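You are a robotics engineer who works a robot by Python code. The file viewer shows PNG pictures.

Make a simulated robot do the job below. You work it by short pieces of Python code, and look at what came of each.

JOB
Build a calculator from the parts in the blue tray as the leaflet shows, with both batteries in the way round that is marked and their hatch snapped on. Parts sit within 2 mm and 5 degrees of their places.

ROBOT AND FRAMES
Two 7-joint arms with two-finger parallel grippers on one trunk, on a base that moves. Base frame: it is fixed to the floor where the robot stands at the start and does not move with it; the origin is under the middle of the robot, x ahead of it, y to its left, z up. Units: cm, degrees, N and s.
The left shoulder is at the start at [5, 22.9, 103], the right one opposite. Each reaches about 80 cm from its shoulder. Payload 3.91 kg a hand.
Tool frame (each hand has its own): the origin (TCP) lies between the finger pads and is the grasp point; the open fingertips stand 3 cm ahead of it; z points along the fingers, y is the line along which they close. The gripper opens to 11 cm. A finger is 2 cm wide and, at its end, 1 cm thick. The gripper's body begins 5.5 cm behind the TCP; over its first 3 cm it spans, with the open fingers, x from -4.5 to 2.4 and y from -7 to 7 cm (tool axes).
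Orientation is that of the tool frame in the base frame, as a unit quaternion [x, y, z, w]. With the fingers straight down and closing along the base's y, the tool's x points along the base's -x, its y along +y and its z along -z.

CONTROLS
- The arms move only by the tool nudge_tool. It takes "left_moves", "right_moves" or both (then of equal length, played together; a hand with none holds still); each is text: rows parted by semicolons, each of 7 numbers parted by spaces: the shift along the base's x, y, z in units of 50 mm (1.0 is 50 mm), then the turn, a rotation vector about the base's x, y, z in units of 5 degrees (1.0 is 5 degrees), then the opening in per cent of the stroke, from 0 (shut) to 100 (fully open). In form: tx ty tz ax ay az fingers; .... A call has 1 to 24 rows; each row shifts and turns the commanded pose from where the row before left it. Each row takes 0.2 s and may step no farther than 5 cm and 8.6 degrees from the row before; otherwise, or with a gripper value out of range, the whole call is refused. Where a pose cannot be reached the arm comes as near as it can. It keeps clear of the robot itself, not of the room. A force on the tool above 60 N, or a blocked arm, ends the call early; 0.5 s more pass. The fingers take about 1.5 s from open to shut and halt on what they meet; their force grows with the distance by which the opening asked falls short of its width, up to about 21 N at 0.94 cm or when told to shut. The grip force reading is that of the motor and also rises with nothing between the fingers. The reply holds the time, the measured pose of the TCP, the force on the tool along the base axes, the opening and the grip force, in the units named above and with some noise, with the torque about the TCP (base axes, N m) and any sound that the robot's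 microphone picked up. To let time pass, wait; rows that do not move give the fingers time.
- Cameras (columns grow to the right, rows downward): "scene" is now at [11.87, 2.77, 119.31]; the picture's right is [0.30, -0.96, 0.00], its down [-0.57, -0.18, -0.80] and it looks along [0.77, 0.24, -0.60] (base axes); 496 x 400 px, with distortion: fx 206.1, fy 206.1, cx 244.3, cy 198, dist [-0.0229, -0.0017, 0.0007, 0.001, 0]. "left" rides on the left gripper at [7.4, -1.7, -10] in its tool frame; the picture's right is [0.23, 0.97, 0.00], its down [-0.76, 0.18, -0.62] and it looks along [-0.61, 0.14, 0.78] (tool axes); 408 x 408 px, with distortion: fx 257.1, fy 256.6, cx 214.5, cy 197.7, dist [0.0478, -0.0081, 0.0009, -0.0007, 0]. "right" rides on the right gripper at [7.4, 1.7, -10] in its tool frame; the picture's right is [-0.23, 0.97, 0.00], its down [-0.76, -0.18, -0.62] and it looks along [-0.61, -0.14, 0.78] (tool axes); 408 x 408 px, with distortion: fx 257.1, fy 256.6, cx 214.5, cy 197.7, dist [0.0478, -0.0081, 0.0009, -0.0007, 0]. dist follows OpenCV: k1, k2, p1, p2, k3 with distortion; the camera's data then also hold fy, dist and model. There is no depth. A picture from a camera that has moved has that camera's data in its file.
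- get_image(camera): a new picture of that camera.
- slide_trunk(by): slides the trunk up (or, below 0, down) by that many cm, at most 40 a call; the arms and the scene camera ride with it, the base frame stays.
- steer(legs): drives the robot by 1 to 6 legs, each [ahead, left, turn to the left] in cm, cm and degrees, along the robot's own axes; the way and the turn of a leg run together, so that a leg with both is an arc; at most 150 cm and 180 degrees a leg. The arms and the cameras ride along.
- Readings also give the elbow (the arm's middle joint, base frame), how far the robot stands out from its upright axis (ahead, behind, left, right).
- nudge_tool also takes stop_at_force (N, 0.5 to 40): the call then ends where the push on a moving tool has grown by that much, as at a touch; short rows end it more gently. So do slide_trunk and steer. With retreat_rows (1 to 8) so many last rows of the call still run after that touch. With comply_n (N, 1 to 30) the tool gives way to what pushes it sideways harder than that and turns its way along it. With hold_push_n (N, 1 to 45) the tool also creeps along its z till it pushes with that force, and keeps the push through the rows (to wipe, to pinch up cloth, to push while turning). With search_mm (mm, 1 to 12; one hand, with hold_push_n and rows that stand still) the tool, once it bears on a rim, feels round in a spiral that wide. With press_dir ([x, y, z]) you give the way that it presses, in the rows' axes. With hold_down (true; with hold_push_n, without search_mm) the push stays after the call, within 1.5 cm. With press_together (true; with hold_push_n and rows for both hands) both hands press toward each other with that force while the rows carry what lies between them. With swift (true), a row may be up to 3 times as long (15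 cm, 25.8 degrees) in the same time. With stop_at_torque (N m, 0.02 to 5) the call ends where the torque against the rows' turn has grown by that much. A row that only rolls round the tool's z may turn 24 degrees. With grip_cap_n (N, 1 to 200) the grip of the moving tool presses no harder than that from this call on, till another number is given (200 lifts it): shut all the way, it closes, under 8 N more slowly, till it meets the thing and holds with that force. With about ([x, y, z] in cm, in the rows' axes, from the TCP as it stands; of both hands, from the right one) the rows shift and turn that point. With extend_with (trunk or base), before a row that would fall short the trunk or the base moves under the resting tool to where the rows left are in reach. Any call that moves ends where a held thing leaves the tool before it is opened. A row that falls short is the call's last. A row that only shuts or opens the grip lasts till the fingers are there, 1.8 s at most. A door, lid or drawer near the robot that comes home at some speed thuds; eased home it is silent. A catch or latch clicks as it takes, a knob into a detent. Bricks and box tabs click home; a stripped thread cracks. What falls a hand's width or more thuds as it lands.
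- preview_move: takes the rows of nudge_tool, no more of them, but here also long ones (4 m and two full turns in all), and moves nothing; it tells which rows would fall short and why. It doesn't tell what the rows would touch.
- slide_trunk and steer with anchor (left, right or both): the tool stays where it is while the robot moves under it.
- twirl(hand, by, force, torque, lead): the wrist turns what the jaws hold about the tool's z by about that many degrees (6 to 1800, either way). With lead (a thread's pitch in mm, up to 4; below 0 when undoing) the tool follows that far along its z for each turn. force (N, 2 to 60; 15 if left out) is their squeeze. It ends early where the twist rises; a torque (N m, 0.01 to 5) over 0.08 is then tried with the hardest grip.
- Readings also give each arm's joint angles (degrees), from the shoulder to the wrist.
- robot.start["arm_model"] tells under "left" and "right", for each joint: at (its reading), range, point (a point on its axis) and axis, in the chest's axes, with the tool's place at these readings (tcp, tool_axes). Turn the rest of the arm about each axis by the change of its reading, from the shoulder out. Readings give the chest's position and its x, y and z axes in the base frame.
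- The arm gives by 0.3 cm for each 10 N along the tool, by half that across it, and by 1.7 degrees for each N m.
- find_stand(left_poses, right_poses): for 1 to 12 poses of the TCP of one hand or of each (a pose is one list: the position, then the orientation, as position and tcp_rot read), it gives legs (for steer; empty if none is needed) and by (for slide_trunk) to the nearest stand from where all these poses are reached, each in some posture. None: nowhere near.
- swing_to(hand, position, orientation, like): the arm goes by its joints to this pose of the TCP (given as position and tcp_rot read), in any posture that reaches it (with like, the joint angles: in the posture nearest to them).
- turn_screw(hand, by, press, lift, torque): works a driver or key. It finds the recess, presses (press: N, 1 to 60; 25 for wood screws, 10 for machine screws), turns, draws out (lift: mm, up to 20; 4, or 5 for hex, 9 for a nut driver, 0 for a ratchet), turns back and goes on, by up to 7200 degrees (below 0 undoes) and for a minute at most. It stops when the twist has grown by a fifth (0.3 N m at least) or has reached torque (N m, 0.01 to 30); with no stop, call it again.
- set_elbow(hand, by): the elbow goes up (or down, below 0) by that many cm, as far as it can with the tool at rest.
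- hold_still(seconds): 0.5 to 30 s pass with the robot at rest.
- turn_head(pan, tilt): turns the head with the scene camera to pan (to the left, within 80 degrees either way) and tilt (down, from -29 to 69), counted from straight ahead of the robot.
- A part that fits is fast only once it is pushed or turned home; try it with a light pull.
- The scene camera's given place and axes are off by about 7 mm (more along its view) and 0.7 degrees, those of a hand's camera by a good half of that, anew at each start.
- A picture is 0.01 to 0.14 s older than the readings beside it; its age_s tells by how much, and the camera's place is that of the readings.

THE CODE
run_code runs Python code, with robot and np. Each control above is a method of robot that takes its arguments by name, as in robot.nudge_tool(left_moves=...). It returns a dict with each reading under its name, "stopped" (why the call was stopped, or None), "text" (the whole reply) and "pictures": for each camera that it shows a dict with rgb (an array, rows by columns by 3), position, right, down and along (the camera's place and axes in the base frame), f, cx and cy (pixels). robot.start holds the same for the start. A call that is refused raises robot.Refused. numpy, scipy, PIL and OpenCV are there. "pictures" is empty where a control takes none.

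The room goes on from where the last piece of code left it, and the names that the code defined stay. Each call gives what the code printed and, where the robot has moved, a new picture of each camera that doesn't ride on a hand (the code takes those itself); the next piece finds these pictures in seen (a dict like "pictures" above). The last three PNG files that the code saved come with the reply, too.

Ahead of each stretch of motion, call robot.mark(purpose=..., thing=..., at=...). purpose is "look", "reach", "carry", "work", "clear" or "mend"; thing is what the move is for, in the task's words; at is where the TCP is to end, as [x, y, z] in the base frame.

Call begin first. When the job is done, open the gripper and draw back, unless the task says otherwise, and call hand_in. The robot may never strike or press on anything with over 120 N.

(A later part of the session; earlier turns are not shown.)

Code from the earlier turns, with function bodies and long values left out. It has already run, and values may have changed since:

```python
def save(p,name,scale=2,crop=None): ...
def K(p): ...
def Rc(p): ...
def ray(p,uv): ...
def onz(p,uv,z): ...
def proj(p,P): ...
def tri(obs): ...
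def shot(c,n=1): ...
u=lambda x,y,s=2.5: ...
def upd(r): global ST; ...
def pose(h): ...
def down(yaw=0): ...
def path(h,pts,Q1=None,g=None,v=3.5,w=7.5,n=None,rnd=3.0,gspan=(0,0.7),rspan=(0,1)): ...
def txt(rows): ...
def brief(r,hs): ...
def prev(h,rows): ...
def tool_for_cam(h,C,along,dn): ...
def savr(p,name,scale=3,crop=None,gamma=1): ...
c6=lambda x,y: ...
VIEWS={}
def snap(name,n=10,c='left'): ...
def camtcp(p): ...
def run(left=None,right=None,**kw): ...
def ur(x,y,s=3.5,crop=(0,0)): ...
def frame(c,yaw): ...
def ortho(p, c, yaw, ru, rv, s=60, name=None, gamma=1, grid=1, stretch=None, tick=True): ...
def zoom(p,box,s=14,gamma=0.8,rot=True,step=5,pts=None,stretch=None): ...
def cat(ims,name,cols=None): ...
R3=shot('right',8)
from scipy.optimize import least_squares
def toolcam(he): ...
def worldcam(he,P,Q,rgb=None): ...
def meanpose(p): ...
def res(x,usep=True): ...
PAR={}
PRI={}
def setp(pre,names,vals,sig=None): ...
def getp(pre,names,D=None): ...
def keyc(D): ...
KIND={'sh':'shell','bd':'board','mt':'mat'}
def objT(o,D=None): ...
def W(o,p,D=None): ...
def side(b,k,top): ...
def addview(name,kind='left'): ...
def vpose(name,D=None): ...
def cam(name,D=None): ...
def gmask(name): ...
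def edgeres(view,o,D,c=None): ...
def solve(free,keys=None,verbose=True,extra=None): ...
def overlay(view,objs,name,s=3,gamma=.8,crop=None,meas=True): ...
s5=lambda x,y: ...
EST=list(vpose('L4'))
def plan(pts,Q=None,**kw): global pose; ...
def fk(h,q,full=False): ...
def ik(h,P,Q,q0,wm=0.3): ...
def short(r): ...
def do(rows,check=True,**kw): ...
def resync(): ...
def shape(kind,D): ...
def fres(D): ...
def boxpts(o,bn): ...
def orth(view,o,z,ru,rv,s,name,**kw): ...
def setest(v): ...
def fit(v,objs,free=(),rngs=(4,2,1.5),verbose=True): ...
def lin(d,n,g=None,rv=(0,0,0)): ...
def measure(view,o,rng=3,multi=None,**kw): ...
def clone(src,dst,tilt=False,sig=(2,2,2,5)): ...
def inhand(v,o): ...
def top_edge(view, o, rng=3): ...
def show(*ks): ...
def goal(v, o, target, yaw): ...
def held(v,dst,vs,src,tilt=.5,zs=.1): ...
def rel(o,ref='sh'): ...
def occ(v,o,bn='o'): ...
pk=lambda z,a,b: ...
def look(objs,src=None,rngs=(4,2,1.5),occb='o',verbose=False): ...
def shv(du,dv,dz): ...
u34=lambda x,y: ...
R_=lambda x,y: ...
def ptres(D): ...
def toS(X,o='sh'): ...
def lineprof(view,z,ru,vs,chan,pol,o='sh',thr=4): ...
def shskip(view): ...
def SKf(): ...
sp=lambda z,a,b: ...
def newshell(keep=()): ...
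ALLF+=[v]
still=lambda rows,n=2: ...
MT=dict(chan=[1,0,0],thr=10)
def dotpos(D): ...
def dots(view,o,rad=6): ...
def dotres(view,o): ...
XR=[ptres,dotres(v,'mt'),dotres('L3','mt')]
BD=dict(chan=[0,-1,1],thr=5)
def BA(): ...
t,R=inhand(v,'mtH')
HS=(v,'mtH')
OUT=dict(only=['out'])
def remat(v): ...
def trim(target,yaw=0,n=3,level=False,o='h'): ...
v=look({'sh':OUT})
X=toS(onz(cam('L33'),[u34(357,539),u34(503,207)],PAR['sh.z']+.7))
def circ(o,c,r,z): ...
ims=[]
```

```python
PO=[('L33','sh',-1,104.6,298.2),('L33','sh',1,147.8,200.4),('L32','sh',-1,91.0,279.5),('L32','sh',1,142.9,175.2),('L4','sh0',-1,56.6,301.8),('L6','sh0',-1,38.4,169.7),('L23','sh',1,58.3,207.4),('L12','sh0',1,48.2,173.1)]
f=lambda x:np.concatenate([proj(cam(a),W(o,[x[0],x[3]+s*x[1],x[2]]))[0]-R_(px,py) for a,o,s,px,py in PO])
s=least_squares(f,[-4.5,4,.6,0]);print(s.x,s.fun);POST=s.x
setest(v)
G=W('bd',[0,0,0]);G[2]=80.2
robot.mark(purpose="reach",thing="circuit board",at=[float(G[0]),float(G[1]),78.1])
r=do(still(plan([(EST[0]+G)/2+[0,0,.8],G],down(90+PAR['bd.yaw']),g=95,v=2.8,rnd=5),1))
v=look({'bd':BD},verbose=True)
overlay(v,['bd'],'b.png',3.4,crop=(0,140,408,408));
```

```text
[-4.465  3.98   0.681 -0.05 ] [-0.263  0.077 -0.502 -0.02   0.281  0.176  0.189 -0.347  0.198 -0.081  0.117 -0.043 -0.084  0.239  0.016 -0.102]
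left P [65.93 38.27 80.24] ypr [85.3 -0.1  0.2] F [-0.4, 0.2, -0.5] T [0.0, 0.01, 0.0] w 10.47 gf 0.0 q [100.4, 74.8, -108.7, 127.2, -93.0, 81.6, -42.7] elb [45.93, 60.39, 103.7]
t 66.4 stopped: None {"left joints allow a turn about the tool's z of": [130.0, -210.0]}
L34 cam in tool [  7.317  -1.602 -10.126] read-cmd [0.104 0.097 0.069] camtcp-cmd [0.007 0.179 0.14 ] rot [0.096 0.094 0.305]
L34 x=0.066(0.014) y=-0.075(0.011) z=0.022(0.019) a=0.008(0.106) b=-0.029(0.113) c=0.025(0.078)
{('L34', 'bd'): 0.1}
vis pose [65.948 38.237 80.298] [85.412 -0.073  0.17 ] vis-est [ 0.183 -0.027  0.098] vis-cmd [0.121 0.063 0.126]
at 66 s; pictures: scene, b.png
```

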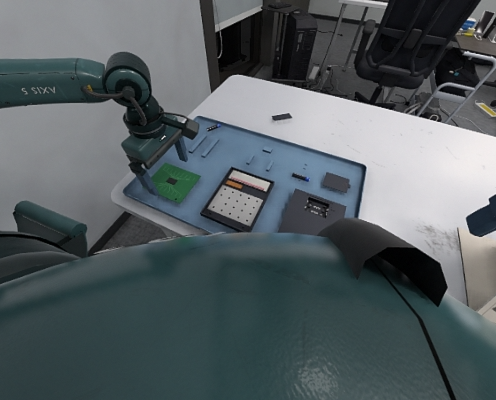

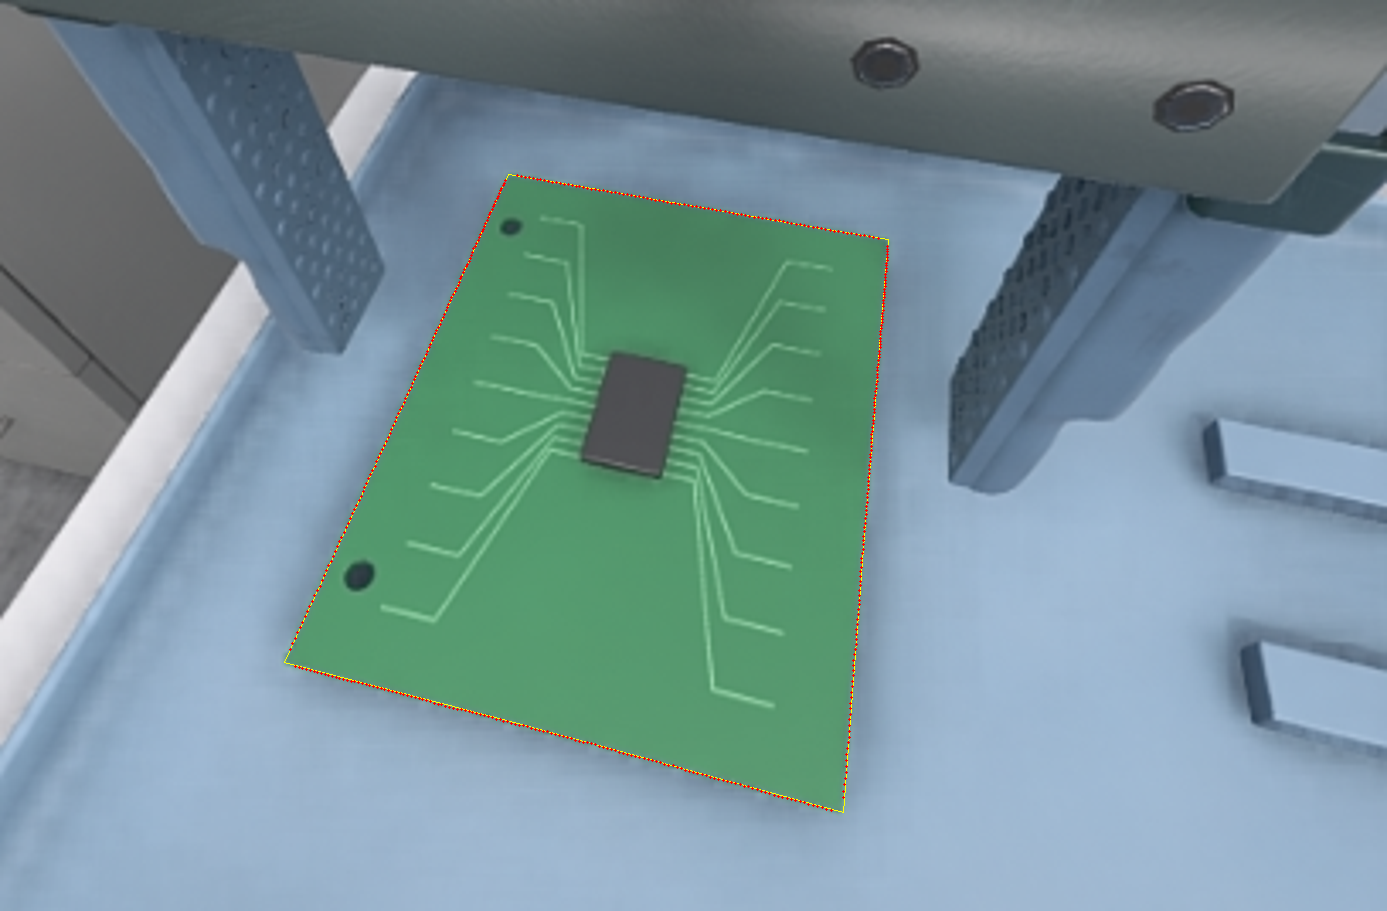

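```python
def blob(view,q,rad,chan=(0,1,0)):
    g=VIEWS[view]['rgb']@np.array(chan,float);q=np.array(q,float)
    for it in range(4):
        x,y=int(round(q[0])),int(round(q[1]));a=g[y-rad:y+rad+1,x-rad:x+rad+1];yy,xx=np.mgrid[y-rad:y+rad+1,x-rad:x+rad+1];rr=np.hypot(xx-q[0],yy-q[1])
        hi=np.median(a[(rr>rad-1.5)&(rr<rad)]);lo=a[rr<3].min();w=np.clip(((hi-a)/(hi-lo+1e-6)-.25)/.35,0,1)*(rr<rad-.5)
        q=np.array([(w*xx).sum(),(w*yy).sum()])/w.sum()
    return q,np.sqrt(w.sum()/np.pi)
setp('M','hu hv',[-3.95,3.98],[.3,.02])
def holes(view,o,rads=(8,6)):
    P_=W(o,[[PAR['M.hu'],s*PAR['M.hv'],0] for s in(-1,1)]);B=[blob(view,q,rd) for q,rd in zip(proj(cam(view),P_),rads)];Q_=np.array([b[0] for b in B])
    holes.r=[b[1] for b in B]
    return lambda D:(proj(cam(view,D),W(o,[[D['M.hu'],s*D['M.hv'],0] for s in(-1,1)],D))-Q_)/.15
XR+=[holes('L3','bd',(5,5)),holes(v,'bd')];ALLF+=[v,'M.hu','M.hv'];BA();show('bd','he','sh');print(getp('M','hu hv ba bb'),XR[-1](PAR)*.15,XR[-2](PAR)*.15,holes.r)
for vv in('L33',): solve([vv],[(vv,'sh')],verbose=False)
setest(v)
G=W('bd',[0,0,0]);G[2]=PAR['bd.z']+2.84
r=do(still(plan([G],down(90+PAR['bd.yaw']),v=.8),2))
v=look({'bd':BD});hf=holes(v,'bd');solve([v],[(v,'bd')],extra=[hf]);setest(v);t=inhand(v,'bd')[0];print(t,hf(PAR)*.15)
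ims=[]
for sg in(-1,1):
    q=(407-proj(cam(v),W('bd',[PAR['M.hu'],sg*4,0]))[0]).round().astype(int)
    ims.append(zoom(VIEWS[v],(q[0]-12,q[1]-12,q[0]+12,q[1]+12),20,1,pts=proj(cam(v),circ('bd',(PAR['M.hu'],sg*PAR['M.hv']),.28,0))))
    q=(407-proj(cam('L32'),W('sh',[POST[0],sg*4,.6]))[0]).round().astype(int)
    ims.append(zoom(VIEWS['L32'],(q[0]-12,q[1]-12,q[0]+12,q[1]+12),20,1,stretch=(10,130),pts=proj(cam('L32'),np.r_[circ('sh',(POST[0],sg*POST[1]),.22,.65),circ('sh',(POST[0],sg*POST[1]),.22,0)])))
cat(ims,'a.png',2)
```

```text
Traceback (most recent call last):
  File "code63", line 14, in <module>
    XR+=[holes('L3','bd',(5,5)),holes(v,'bd')];ALLF+=[v,'M.hu','M.hv'];BA();show('bd','he','sh');print(getp('M','hu hv ba bb'),XR[-1](PAR)*.15,XR[-2](PAR)*.15,holes.r)
         ~~~~~^^^^^^^^^^^^^^^^^
  File "code63", line 11, in holes
    P_=W(o,[[PAR['M.hu'],s*PAR['M.hv'],0] for s in(-1,1)]);B=[blob(view,q,rd) for q,rd in zip(proj(cam(view),P_),rads)];Q_=np.array([b[0] for b in B])
                                                              ~~~~^^^^^^^^^^^
  File "code63", line 6, in blob
    hi=np.median(a[(rr>rad-1.5)&(rr<rad)]);lo=a[rr<3].min();w=np.clip(((hi-a)/(hi-lo+1e-6)-.25)/.35,0,1)*(rr<rad-.5)
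                 ~^^^^^^^^^^^^^^^^^^^^^^^
IndexError: boolean index did not match indexed array along axis 0; size of axis is 0 but size of corresponding boolean axis is 11
at 66 s; pictures: none, as the robot has not moved
```

```python
XR+=[holes(v,'bd')];ALLF+=[v,'M.hu','M.hv'];BA();show('bd','he','sh');print(getp('M','hu hv ba bb'),XR[-1](PAR)*.15,holes.r)
for vv in('L33','L32'): solve([vv],[(vv,'sh')],verbose=False)
setest(v)
G=W('bd',[0,0,0]);G[2]=PAR['bd.z']+2.84
r=do(still(plan([G],down(90+PAR['bd.yaw']),v=.8),2))
v=look({'bd':BD});hf=holes(v,'bd');solve([v],[(v,'bd')],extra=[hf]);setest(v);t=inhand(v,'bd')[0];print(t,hf(PAR)*.15)
ims=[]
for sg in(-1,1):
    q=(407-proj(cam(v),W('bd',[PAR['M.hu'],sg*4,0]))[0]).round().astype(int)
    ims.append(zoom(VIEWS[v],(q[0]-12,q[1]-12,q[0]+12,q[1]+12),20,1,pts=proj(cam(v),circ('bd',(PAR['M.hu'],sg*PAR['M.hv']),.28,0))))
    q=(407-proj(cam('L32'),W('sh',[POST[0],sg*4,.6]))[0]).round().astype(int)
    ims.append(zoom(VIEWS['L32'],(q[0]-12,q[1]-12,q[0]+12,q[1]+12),20,1,stretch=(10,130),pts=proj(cam('L32'),np.r_[circ('sh',(POST[0],sg*POST[1]),.22,.65),circ('sh',(POST[0],sg*POST[1]),.22,0)])))
cat(ims,'a.png',2)
```

```text
bd {'x': 65.753, 'y': 38.267, 'z': 75.308, 'yaw': -4.804}
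he {'x': 0.127, 'y': -0.303, 'z': -0.658, 'a': -0.04, 'b': 0.472, 'c': 0.161}
sh {'x': 65.073, 'y': 21.229, 'z': 74.832, 'yaw': -4.799}
[-3.939  3.998  4.538  5.531] [[-0.059  0.049]
 [ 0.053  0.051]] [np.float64(4.413538517081324), np.float64(2.8241677490457566)]
left P [65.68 38.07 78.21] ypr [85.3 -0.1  0.1] F [-0.7, -0.3, -0.7] T [0.01, -0.03, 0.03] w 10.47 gf 0.0 q [97.6, 74.4, -110.0, 127.2, -96.1, 78.8, -41.8] elb [46.36, 60.29, 103.16]
t 67.6 stopped: None {'left_mean force': [-0.25, 0.02, 0.08], 'right_mean force': [0.11, -0.26, 0.1], "left joints allow a turn about the tool's z of": [130.0, -210.0]}
L35 cam in tool [  7.209  -1.713 -10.002] read-cmd [ 0.039 -0.111  0.18 ] camtcp-cmd [0.035 0.096 0.149] rot [0.321 0.238 0.556]
vis pose [65.659 38.162 78.244] [85.427 -0.119  0.107] vis-est [-0.093 -0.106  0.096] vis-cmd [ 0.018 -0.02   0.214]
L35 x=-0.020(0.009) y=-0.012(0.007) z=0.057(0.014) a=-0.022(0.090) b=0.016(0.115) c=0.003(0.058)
{('L35', 'bd'): 0.07}
[-0.107 -0.091  2.945] [[0.028 0.03 ]
 [0.015 0.074]]
at 68 s; pictures: scene, a.png
```

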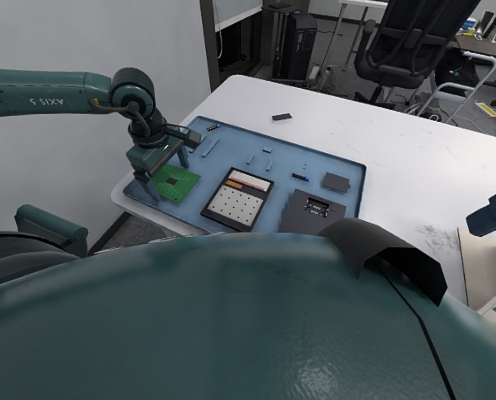

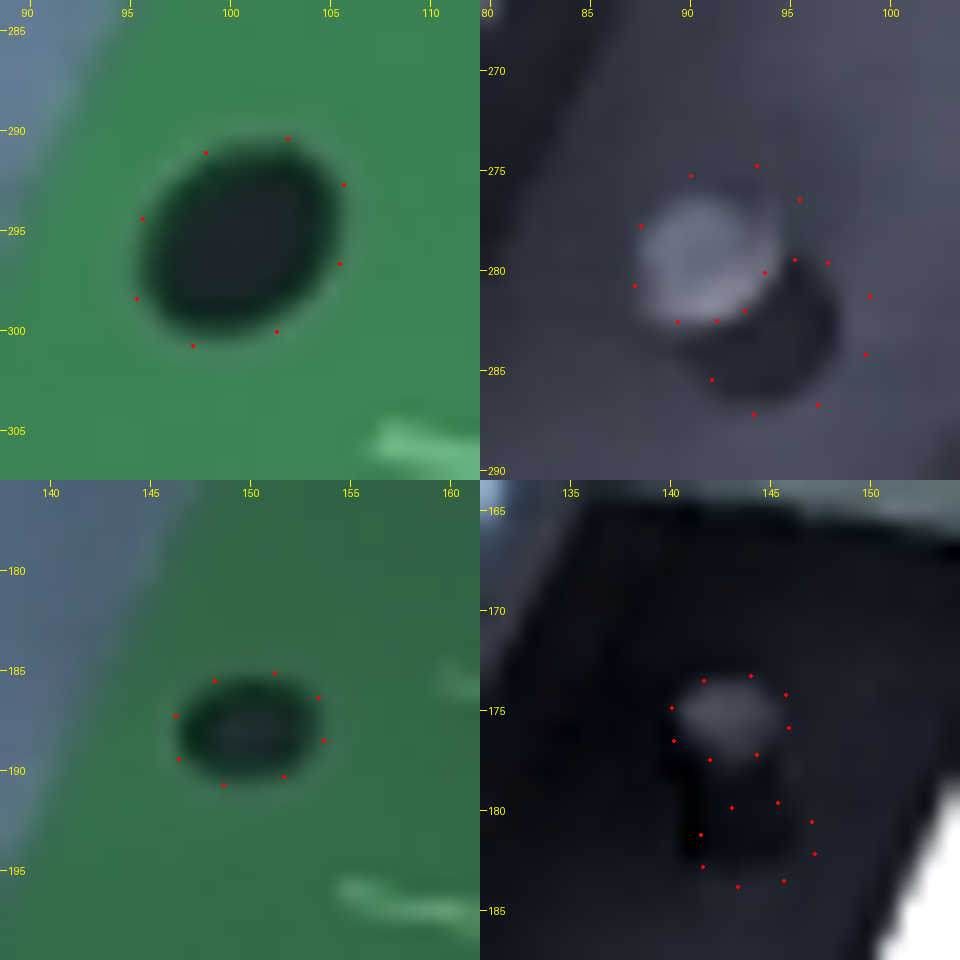

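```python
print(toS(onz(cam('L32'),[R_(93.7,283.0),R_(143.3,180.8)],PAR['sh.z'])),toS(onz(cam('L33'),[R_(107.1,301),R_(149.2,204.4)],PAR['sh.z'])),toS(onz(cam('L4'),[R_(59.7,304.4)],PAR['sh0.z']),'sh0'))
r=do(still(lin([.07,.05,-.2],1),2))
v=look({'bd':BD});hf=holes(v,'bd');solve([v],[(v,'bd')],extra=[hf],verbose=False);setest(v);t=inhand(v,'bd')[0];print(t)
def grabbed():
    global v,HS
    v=look(None);clone('bd','bdH',tilt=2)
    for g in(5,2):
        measure(v,'bdH',g,**BD);solve(['bdH'],[(v,'bdH')],extra=[holes(v,'bdH')] if g<3 else None,verbose=g<3)
    t,R=inhand(v,'bdH');print(t,(down(90)*R).as_euler('ZYX',degrees=True));HS=(v,'bdH')
    overlay(v,['bdH'],'b.png',3.4,crop=(0,140,408,408))
if 2.68<t[2]<2.84:
    r=do(lin([0,0,0],1,g=0),grip_cap_n=8);grabbed()
```

```text
[[-4.549 -3.975  0.   ]
 [-4.577  4.052  0.   ]] [[-4.53  -3.993  0.   ]
 [-4.533  4.062  0.   ]] [[-4.541 -3.998  0.   ]]
left P [65.6  38.17 78.1 ] ypr [85.4 -0.1  0.1] F [0.1, 0.2, -0.1] T [-0.03, -0.01, -0.02] w 10.47 gf 0.0 q [97.3, 74.5, -110.1, 126.9, -96.3, 78.6, -42.1] elb [46.36, 60.4, 103.1]
t 68.3 stopped: None {'left_mean force': [0.21, -0.04, -0.24], 'right_mean force': [0.09, -0.19, 0.34], "left joints allow a turn about the tool's z of": [130.0, -210.0]}
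L36 cam in tool [ 7.217 -1.764 -9.962] read-cmd [-0.111 -0.061  0.27 ] camtcp-cmd [-0.048  0.13   0.194] rot [0.274 0.272 0.452]
vis pose [65.714 38.3   78.05 ] [85.442 -0.123  0.096] vis-est [-0.014  0.089 -0.002] vis-cmd [0.003 0.069 0.22 ]
[ 0.036 -0.042  2.743]
left P [65.6  38.17 78.11] ypr [85.1 -0.1  0.1] F [0.8, 0.0, -0.5] T [0.04, 0.0, -0.02] w 9.06 gf 8.2 q [97.3, 74.5, -110.1, 126.9, -96.3, 78.6, -42.4] elb [46.36, 60.4, 103.1]
t 69.6 stopped: None {'left_mean force': [-0.04, -0.03, -0.27], 'right_mean force': [0.02, -0.13, -0.09], "left joints allow a turn about the tool's z of": [130.0, -210.0]}
L37 cam in tool [ 7.302 -1.632 -9.972] read-cmd [-0.111 -0.061  0.28 ] camtcp-cmd [-0.182  0.057  0.214] rot [0.277 0.252 0.128]
bdH x=65.561(0.011) y=38.209(0.006) z=75.343(0.028) yaw=-4.859(0.092) pitch=-0.457(0.616) roll=-0.007(0.208)
{('L37', 'bdH'): 0.07}
[ 0.025 -0.003  2.734] [ 0.067 -0.561 -0.124]
at 70 s; pictures: scene, b.png
```

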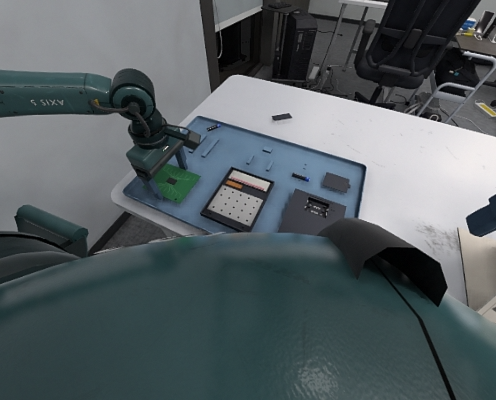

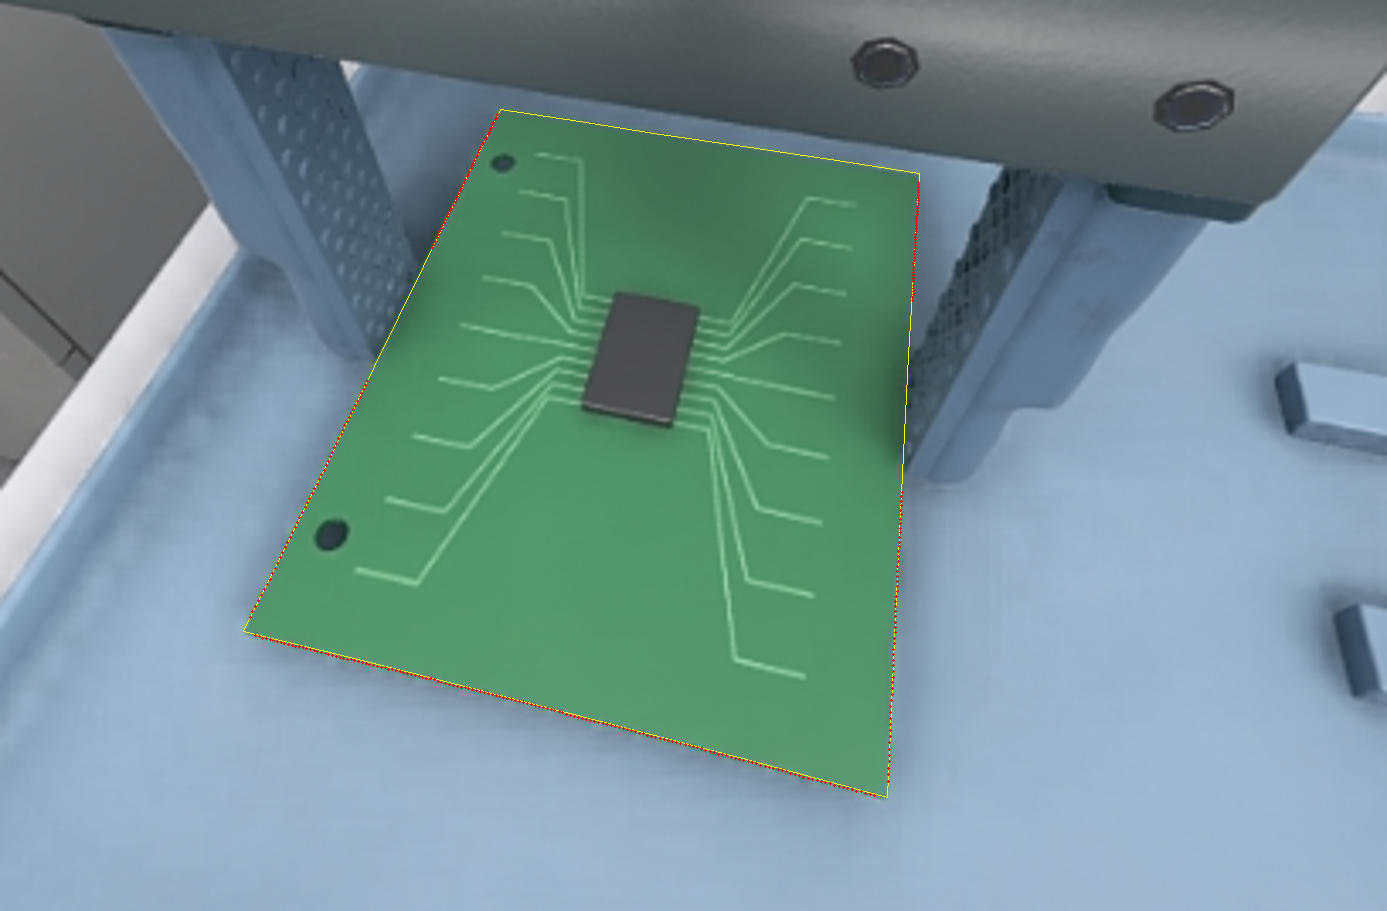

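```python
PAR['bdH.pitch']=0;PRI['bdH.pitch']=(0,.1);solve(['bdH'],[(v,'bdH')],extra=[holes(v,'bdH')],verbose=False)
BU=-4.52-PAR['M.hu']
G,Q=goal(*HS,W('sh',[BU,0,1.65]),PAR['sh.yaw']);print(G)
robot.mark(purpose="carry",thing="circuit board",at=[float(G[0]),float(G[1]),78.7])
r=do(still(plan([EST[0]+[0,0,2.8],[G[0],G[1],81.0],G],Q,v=2.4,rnd=1.5,rspan=(.15,.9)),2))
def rebd(v):
    oc=VIEWS[v]['occ'];VIEWS[v]['occ']=[];PRI['h.z']=(PAR['h.z'],1);PRI['h.pitch']=(PAR['h.pitch'],.1);PRI['h.roll']=(0,3)
    for g in(4,2): measure(v,'h',g,**BD);solve(['h'],[(v,'h')],extra=[holes(v,'h')],verbose=False)
    VIEWS[v]['occ']=oc;print('measured',*rel('h'),inhand(v,'h')[0],'target u',BU)
v=look({'sh':OUT},HS,verbose=True);rebd(v)
overlay(v,['sh','h'],'b.png',3.4,crop=(0,140,408,408));
```

```text
[64.491 21.292 79.234]
left P [64.75 21.28 78.91] ypr [85.1 -0.1  0.1] F [-0.5, -0.2, -0.8] T [-0.01, 0.03, 0.02] w 9.06 gf 7.7 q [95.7, 41.8, -106.6, 127.8, -94.3, 77.4, -9.3] elb [60.61, 50.14, 104.64]
t 72.3 stopped: None {'left_mean force': [-0.35, -0.36, -0.81], 'right_mean force': [-0.03, 0.35, -0.04], "left joints allow a turn about the tool's z of": [160.0, -180.0]}
L38 cam in tool [  7.337  -1.685 -10.142] read-cmd [ 0.113 -0.014 -0.078] camtcp-cmd [0.064 0.067 0.032] rot [0.193 0.349 0.203]
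L38 x=-0.015(0.016) y=-0.037(0.011) z=0.016(0.013) a=-0.006(0.097) b=0.007(0.113) c=-0.073(0.070)
{('L38', 'sh'): 0.1}
vis pose [64.711 21.283 78.981] [85.043 -0.123  0.162] vis-est [ 0.22  -0.009 -0.253] vis-cmd [ 0.073 -0.011 -0.006]
held in shell frame [-0.363  0.004  1.397] [-0.04   0.047 -0.109]
measured [-0.359 -0.004  1.408] [-0.048  0.043 -0.157] [ 0.035 -0.014  2.741] target u -0.5809752943725717
at 72 s; pictures: scene, b.png
```

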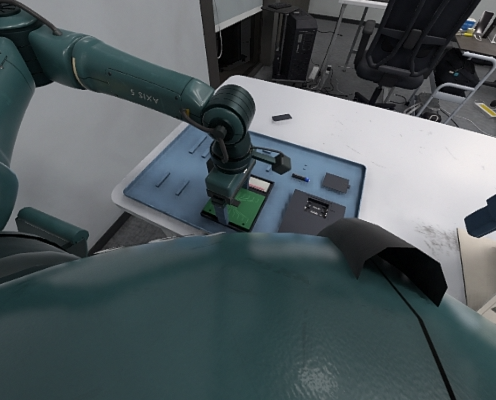

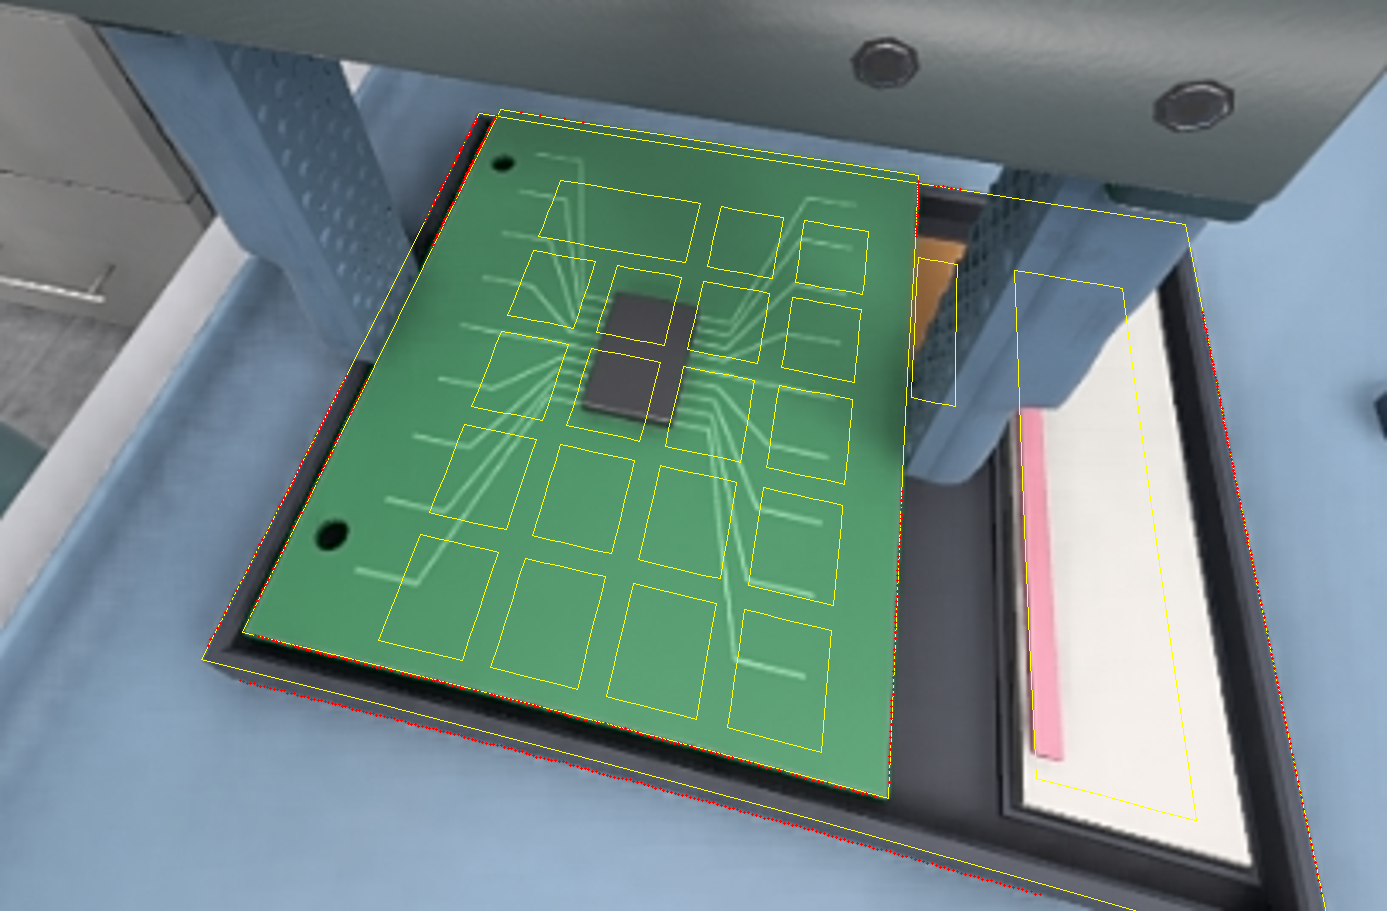

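```python
r=do(still(trim([BU+.02,0,1.1],n=2),2),stop_at_force=2.5)
v=look({'sh':OUT},HS);rebd(v)
```

```text
left P [64.52 21.33 78.75] ypr [85.1 -0.1  0.1] F [-0.4, 0.3, -0.1] T [0.0, 0.01, -0.02] w 9.06 gf 8.8 q [95.4, 42.1, -106.8, 128.3, -94.9, 77.3, -9.0] elb [60.48, 50.23, 104.67]
t 73.3 stopped: None {'left_mean force': [-0.28, 0.36, -0.26], 'right_mean force': [-0.44, -0.35, -0.05], "left joints allow a turn about the tool's z of": [160.0, -180.0]}
L39 cam in tool [  7.38   -1.649 -10.122] read-cmd [0.083 0.014 0.07 ] camtcp-cmd [0.    0.063 0.165] rot [0.24  0.288 0.198]
vis pose [64.45  21.419 78.761] [85.069 -0.165  0.154] vis-est [-0.06   0.115  0.087] vis-cmd [0.014 0.104 0.081]
held in shell frame [-0.634  0.12   1.176] [-0.014  0.039 -0.067]
measured [-0.629  0.112  1.187] [ 0.003  0.031 -0.04 ] [ 0.034 -0.015  2.741] target u -0.5809752943725717
at 73 s; pictures: scene
```

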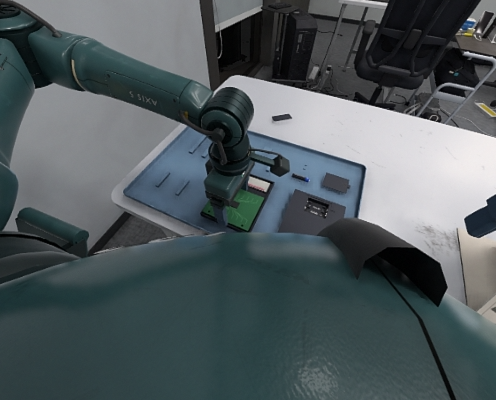

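```python
r=do(still(lin(shv(.04,-.09,-.09),1),1))
v=look({'sh':OUT},HS);rebd(v)
```

```text
left P [64.44 21.27 78.57] ypr [85.1 -0.1  0.2] F [0.6, -0.1, 0.2] T [0.01, 0.0, 0.0] w 9.06 gf 7.7 q [95.3, 41.9, -106.9, 128.3, -95.1, 77.2, -8.8] elb [60.71, 50.04, 104.58]
t 74.1 stopped: None {"left joints allow a turn about the tool's z of": [160.0, -180.0]}
L40 cam in tool [  7.348  -1.657 -10.056] read-cmd [-0.029  0.047 -0.02 ] camtcp-cmd [-0.061  0.133  0.009] rot [0.263 0.321 0.068]
vis pose [64.413 21.308 78.631] [85.04  -0.14   0.223] vis-est [-0.069 -0.018 -0.04 ] vis-cmd [-0.056  0.086  0.041]
held in shell frame [-0.665  0.005  1.047] [-0.043  0.108 -0.092]
measured [-0.658 -0.005  1.062] [-0.067  0.108 -0.116] [ 0.036 -0.016  2.737] target u -0.5809752943725717
at 74 s; pictures: scene
```

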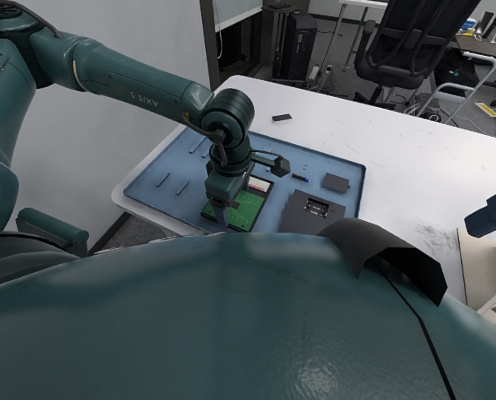

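```python
r=do(still(lin(shv(.065,0,.035),1),1))
v=look({'sh':OUT},HS);rebd(v)
```

```text
left P [64.5  21.32 78.77] ypr [85.1 -0.1  0.1] F [0.6, 0.0, -0.5] T [0.05, 0.03, -0.02] w 9.06 gf 7.6 q [95.4, 41.9, -106.7, 128.1, -94.8, 77.3, -9.1] elb [60.31, 50.46, 104.49]
t 74.6 stopped: None {"left joints allow a turn about the tool's z of": [160.0, -180.0]}
L41 cam in tool [  7.317  -1.683 -10.022] read-cmd [-0.034  0.103  0.145] camtcp-cmd [-0.075  0.198  0.13 ] rot [0.152 0.362 0.084]
vis pose [64.517 21.337 78.745] [85.018 -0.102  0.154] vis-est [0.039 0.034 0.079] vis-cmd [-0.017  0.12   0.12 ]
held in shell frame [-0.561  0.041  1.16 ] [-0.065  0.039 -0.13 ]
measured [-0.557  0.032  1.169] [-0.061  0.037 -0.175] [ 0.034 -0.014  2.743] target u -0.5809752943725717
at 75 s; pictures: scene
```

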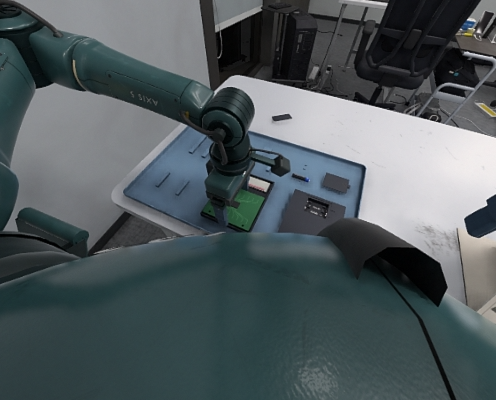

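```python
robot.mark(purpose="clear",thing="circuit board",at=[float(x) for x in EST[0]])
r=do(lin([0,0,0],2,g=89))
v=look({'sh':OUT},verbose=True)
KIND['bdI']='board';setp('bdI','x y z yaw pitch roll',list(W('sh',[BU,0,.45]))+[PAR['sh.yaw'],0,0],[1,1,1,5,3,3])
overlay(v,['bdI','sh'],'b.png',3.4,crop=(0,140,408,408));
for g in(5,3,2): measure(v,'bdI',g,skip=[('o',3)],**BD);solve(['bdI'],[(v,'bdI')],verbose=g<3)
print(rel('bdI'))
ims=[]
for sg in(-1,1):
    q=(407-proj(cam(v),W('sh',[-4.52,sg*4,.4]))[0]).round().astype(int)
    ims.append(zoom(VIEWS[v],(q[0]-20,q[1]-20,q[0]+20,q[1]+20),16,.7))
cat(ims,'a.png')
```

```text
left P [64.52 21.32 78.78] ypr [85.1 -0.2 -0.2] F [-0.6, -0.4, -0.4] T [0.01, 0.0, 0.03] w 9.77 gf 0.0 q [95.5, 41.9, -106.8, 128.3, -95.2, 77.4, -8.7] elb [60.65, 50.25, 104.77]
t 75.4 stopped: None {'left_mean force': [0.07, -0.17, -0.12], 'right_mean force': [-0.05, 0.07, 0.0], "left joints allow a turn about the tool's z of": [160.0, -180.0]}
L42 cam in tool [  7.346  -1.789 -10.097] read-cmd [-0.014  0.103  0.155] camtcp-cmd [0.049 0.169 0.221] rot [0.278 0.036 0.184]
L42 x=0.011(0.015) y=-0.014(0.010) z=-0.036(0.011) a=-0.000(0.093) b=-0.002(0.109) c=-0.051(0.072)
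{('L42', 'sh'): 0.1}
vis pose [64.562 21.339 78.777] [85.08  -0.23  -0.119] vis-est [0.045 0.002 0.032] vis-cmd [0.028 0.122 0.152]
bdI x=64.552(0.012) y=21.265(0.050) z=75.250(0.027) yaw=-4.617(0.132) pitch=0.013(0.422) roll=0.154(0.403)
{('L42', 'bdI'): 0.1}
(array([-0.522, -0.007,  0.417]), array([0.182, 0.013, 0.154]))
at 75 s; pictures: scene, b.png, a.png
```

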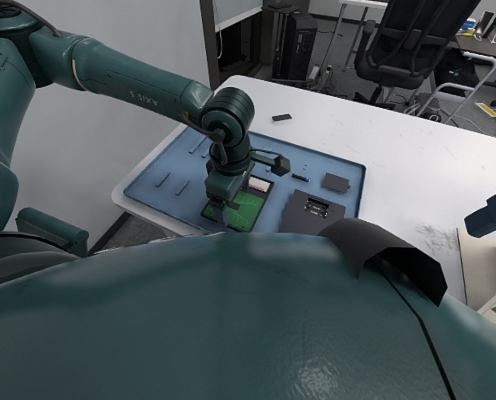

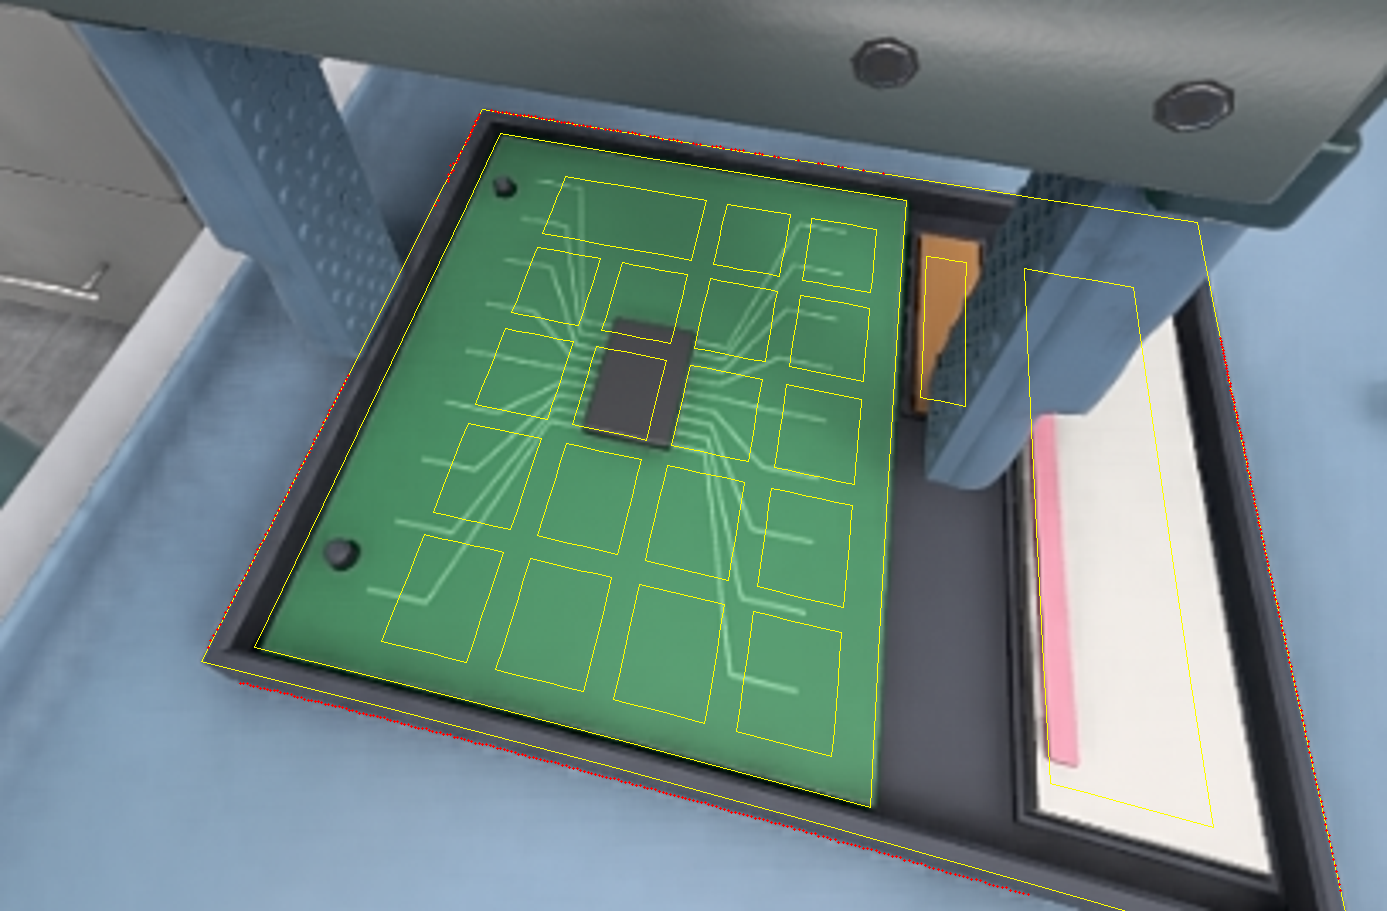

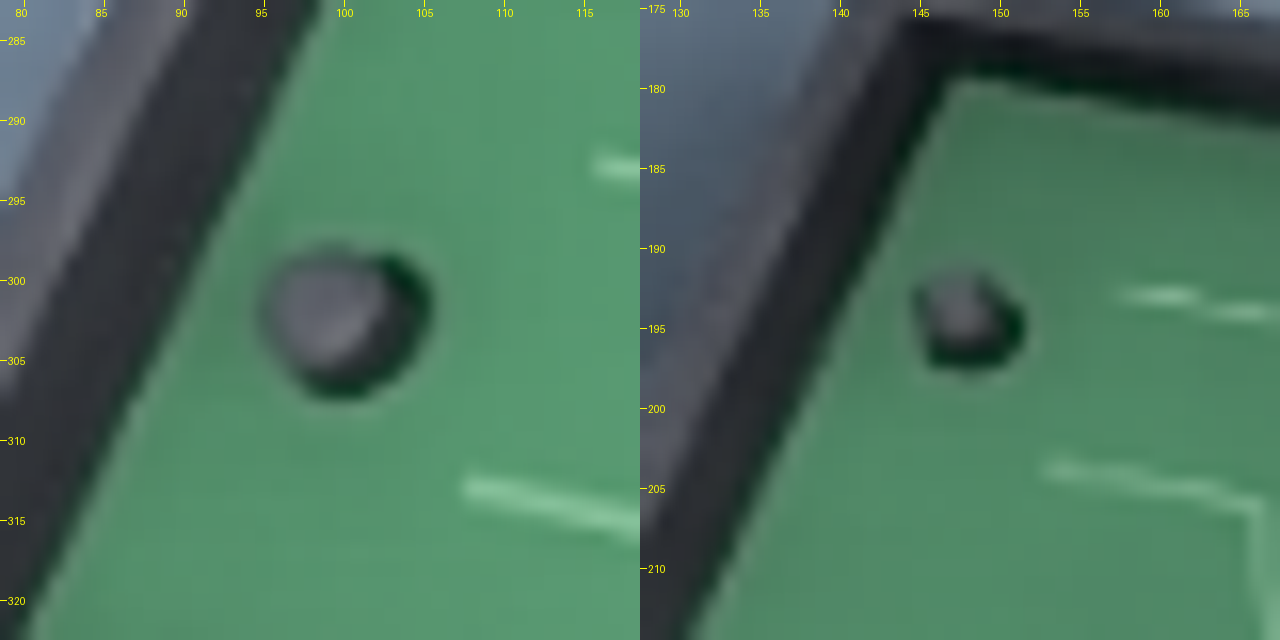

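```python
A=tri([(cam('L6'),ur(303,921)),(cam('L7'),u34(138,218)),(cam('S3'),s5(925,447))]);print(A)
print(tri([(cam('L6'),ur(319,944)),(cam('L7'),u34(174,262))]))
z=A[0][2]
print(onz(cam('S3'),[s5(925,447),s5(1175,535),s5(841,659),s5(992,488),s5(1093,524),s5(1082,590),s5(973,550)],z))
print(onz(R3,[ur(60,900),ur(360,863),ur(330,1283)],z))
print(onz(cam('L6'),[ur(62,930),ur(196,1012),ur(58,958),ur(170,1028)],z))
savr(VIEWS['L6'],'a.png',9,(0,250,110,385),.6)
savr(R3,'b.png',9,(0,195,130,310),.8)
```

```text
(array([73.426,  9.393, 76.113]), [0.8093464630539478, 0.7176469077682187, 0.19102978616841673])
(array([73.497,  9.4  , 74.798]), [0.2327179459875178, 0.3313724870678829])
[[73.401  9.354 76.113]
 [72.472 -2.25  76.113]
 [61.439 10.252 76.113]
 [72.157  5.945 76.113]
 [71.782  1.3   76.113]
 [68.182  1.309 76.113]
 [68.547  6.132 76.113]]
[[73.738  9.551 76.113]
 [72.729 -2.498 76.113]
 [57.004 -1.537 76.113]]
[[68.047  6.924 76.113]
 [72.633  6.492 76.113]
 [68.547  6.311 76.113]
 [72.341  5.954 76.113]]
at 75 s; pictures: a.png, b.png
```

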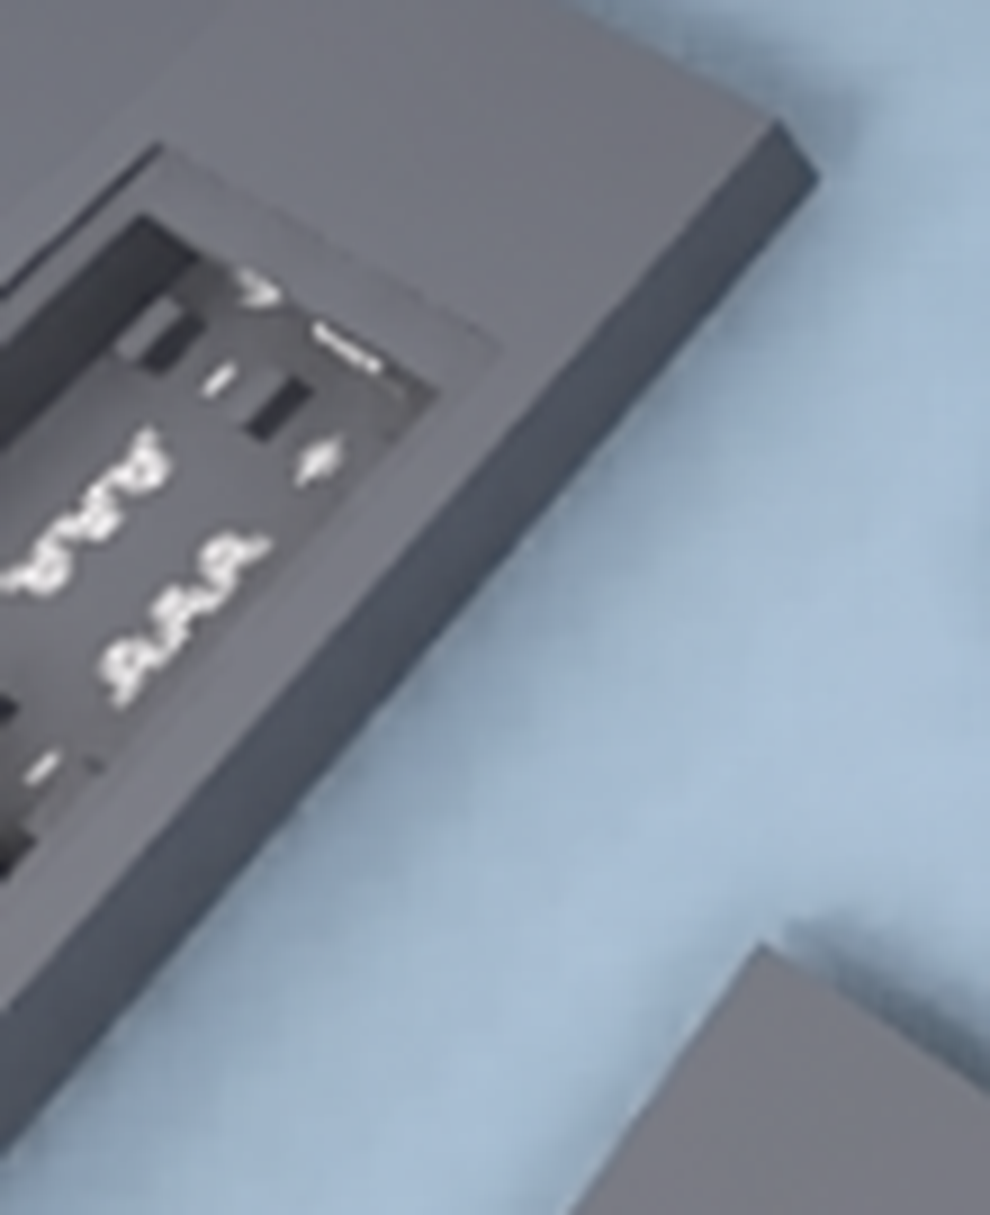

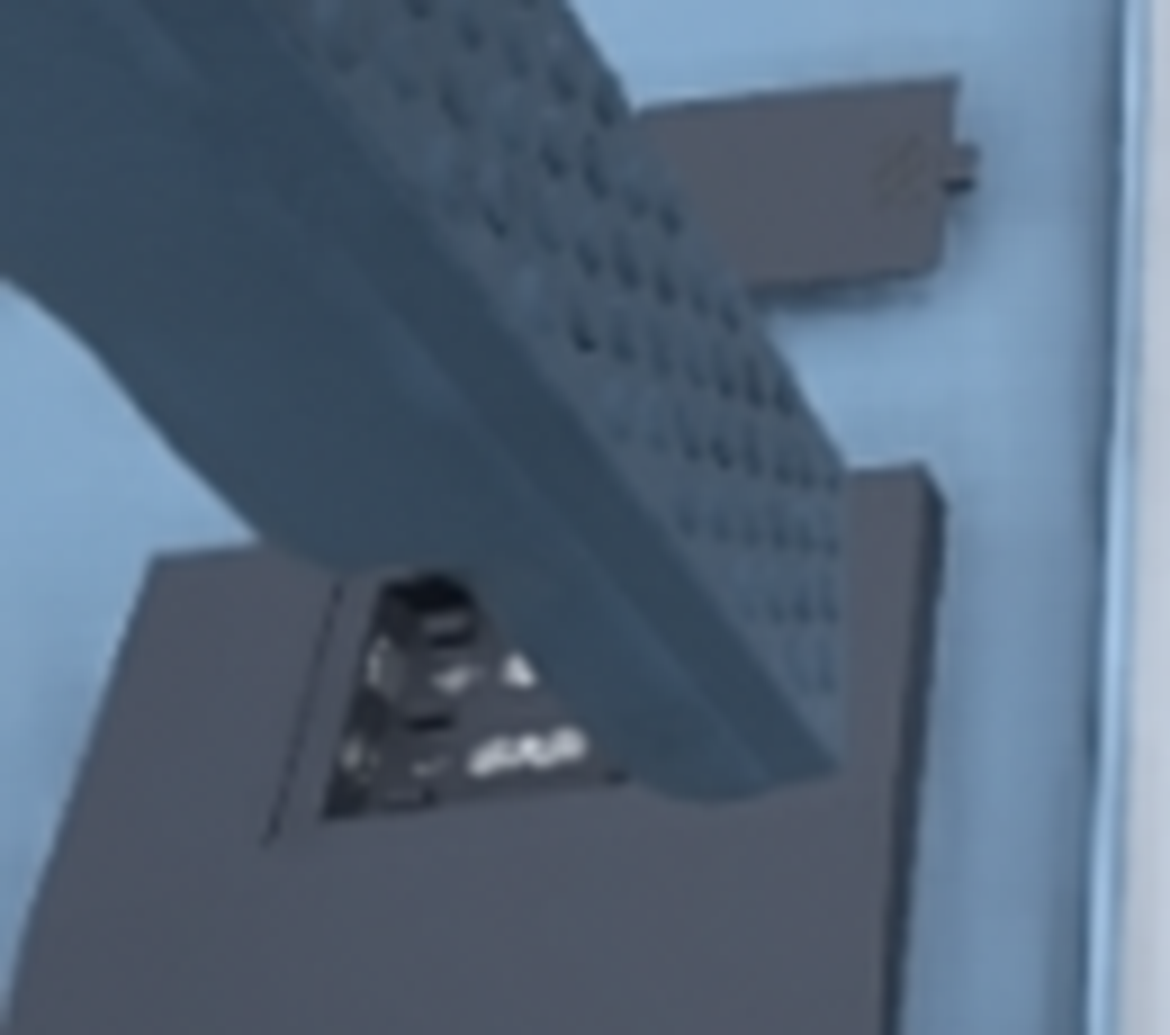

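```python
setest(v)
G=np.array([72.0,3.6,82.0])
robot.mark(purpose="reach",thing="back shell",at=[72.5,3.6,78.1])
r=do(still(plan([EST[0]+[0,0,3.4],G],down(85.2),g=70,v=2.8,rnd=1.5,gspan=(.25,.9)),1))
v=look(None)
savr(VIEWS[v],'a.png',3.4,(0,140,408,408),.8)
savr(VIEWS[v],'b.png',11,(120,210,230,325),.6)
```

```text
left P [72.12  3.51 81.86] ypr [85.1  0.1  0.1] F [-0.6, -0.8, -0.1] T [-0.02, -0.02, 0.0] w 7.74 gf 0.1 q [95.5, 6.9, -99.4, 92.2, -84.7, 81.1, -10.6] elb [67.3, 32.97, 105.34]
t 77.8 stopped: None {"left joints allow a turn about the tool's z of": [160.0, -180.0]}
L43 cam in tool [  7.473  -1.726 -10.081] read-cmd [0.148 0.032 0.012] camtcp-cmd [ 0.129 -0.026  0.061] rot [0.253 0.17  0.095]
at 78 s; pictures: scene, a.png, b.png
```

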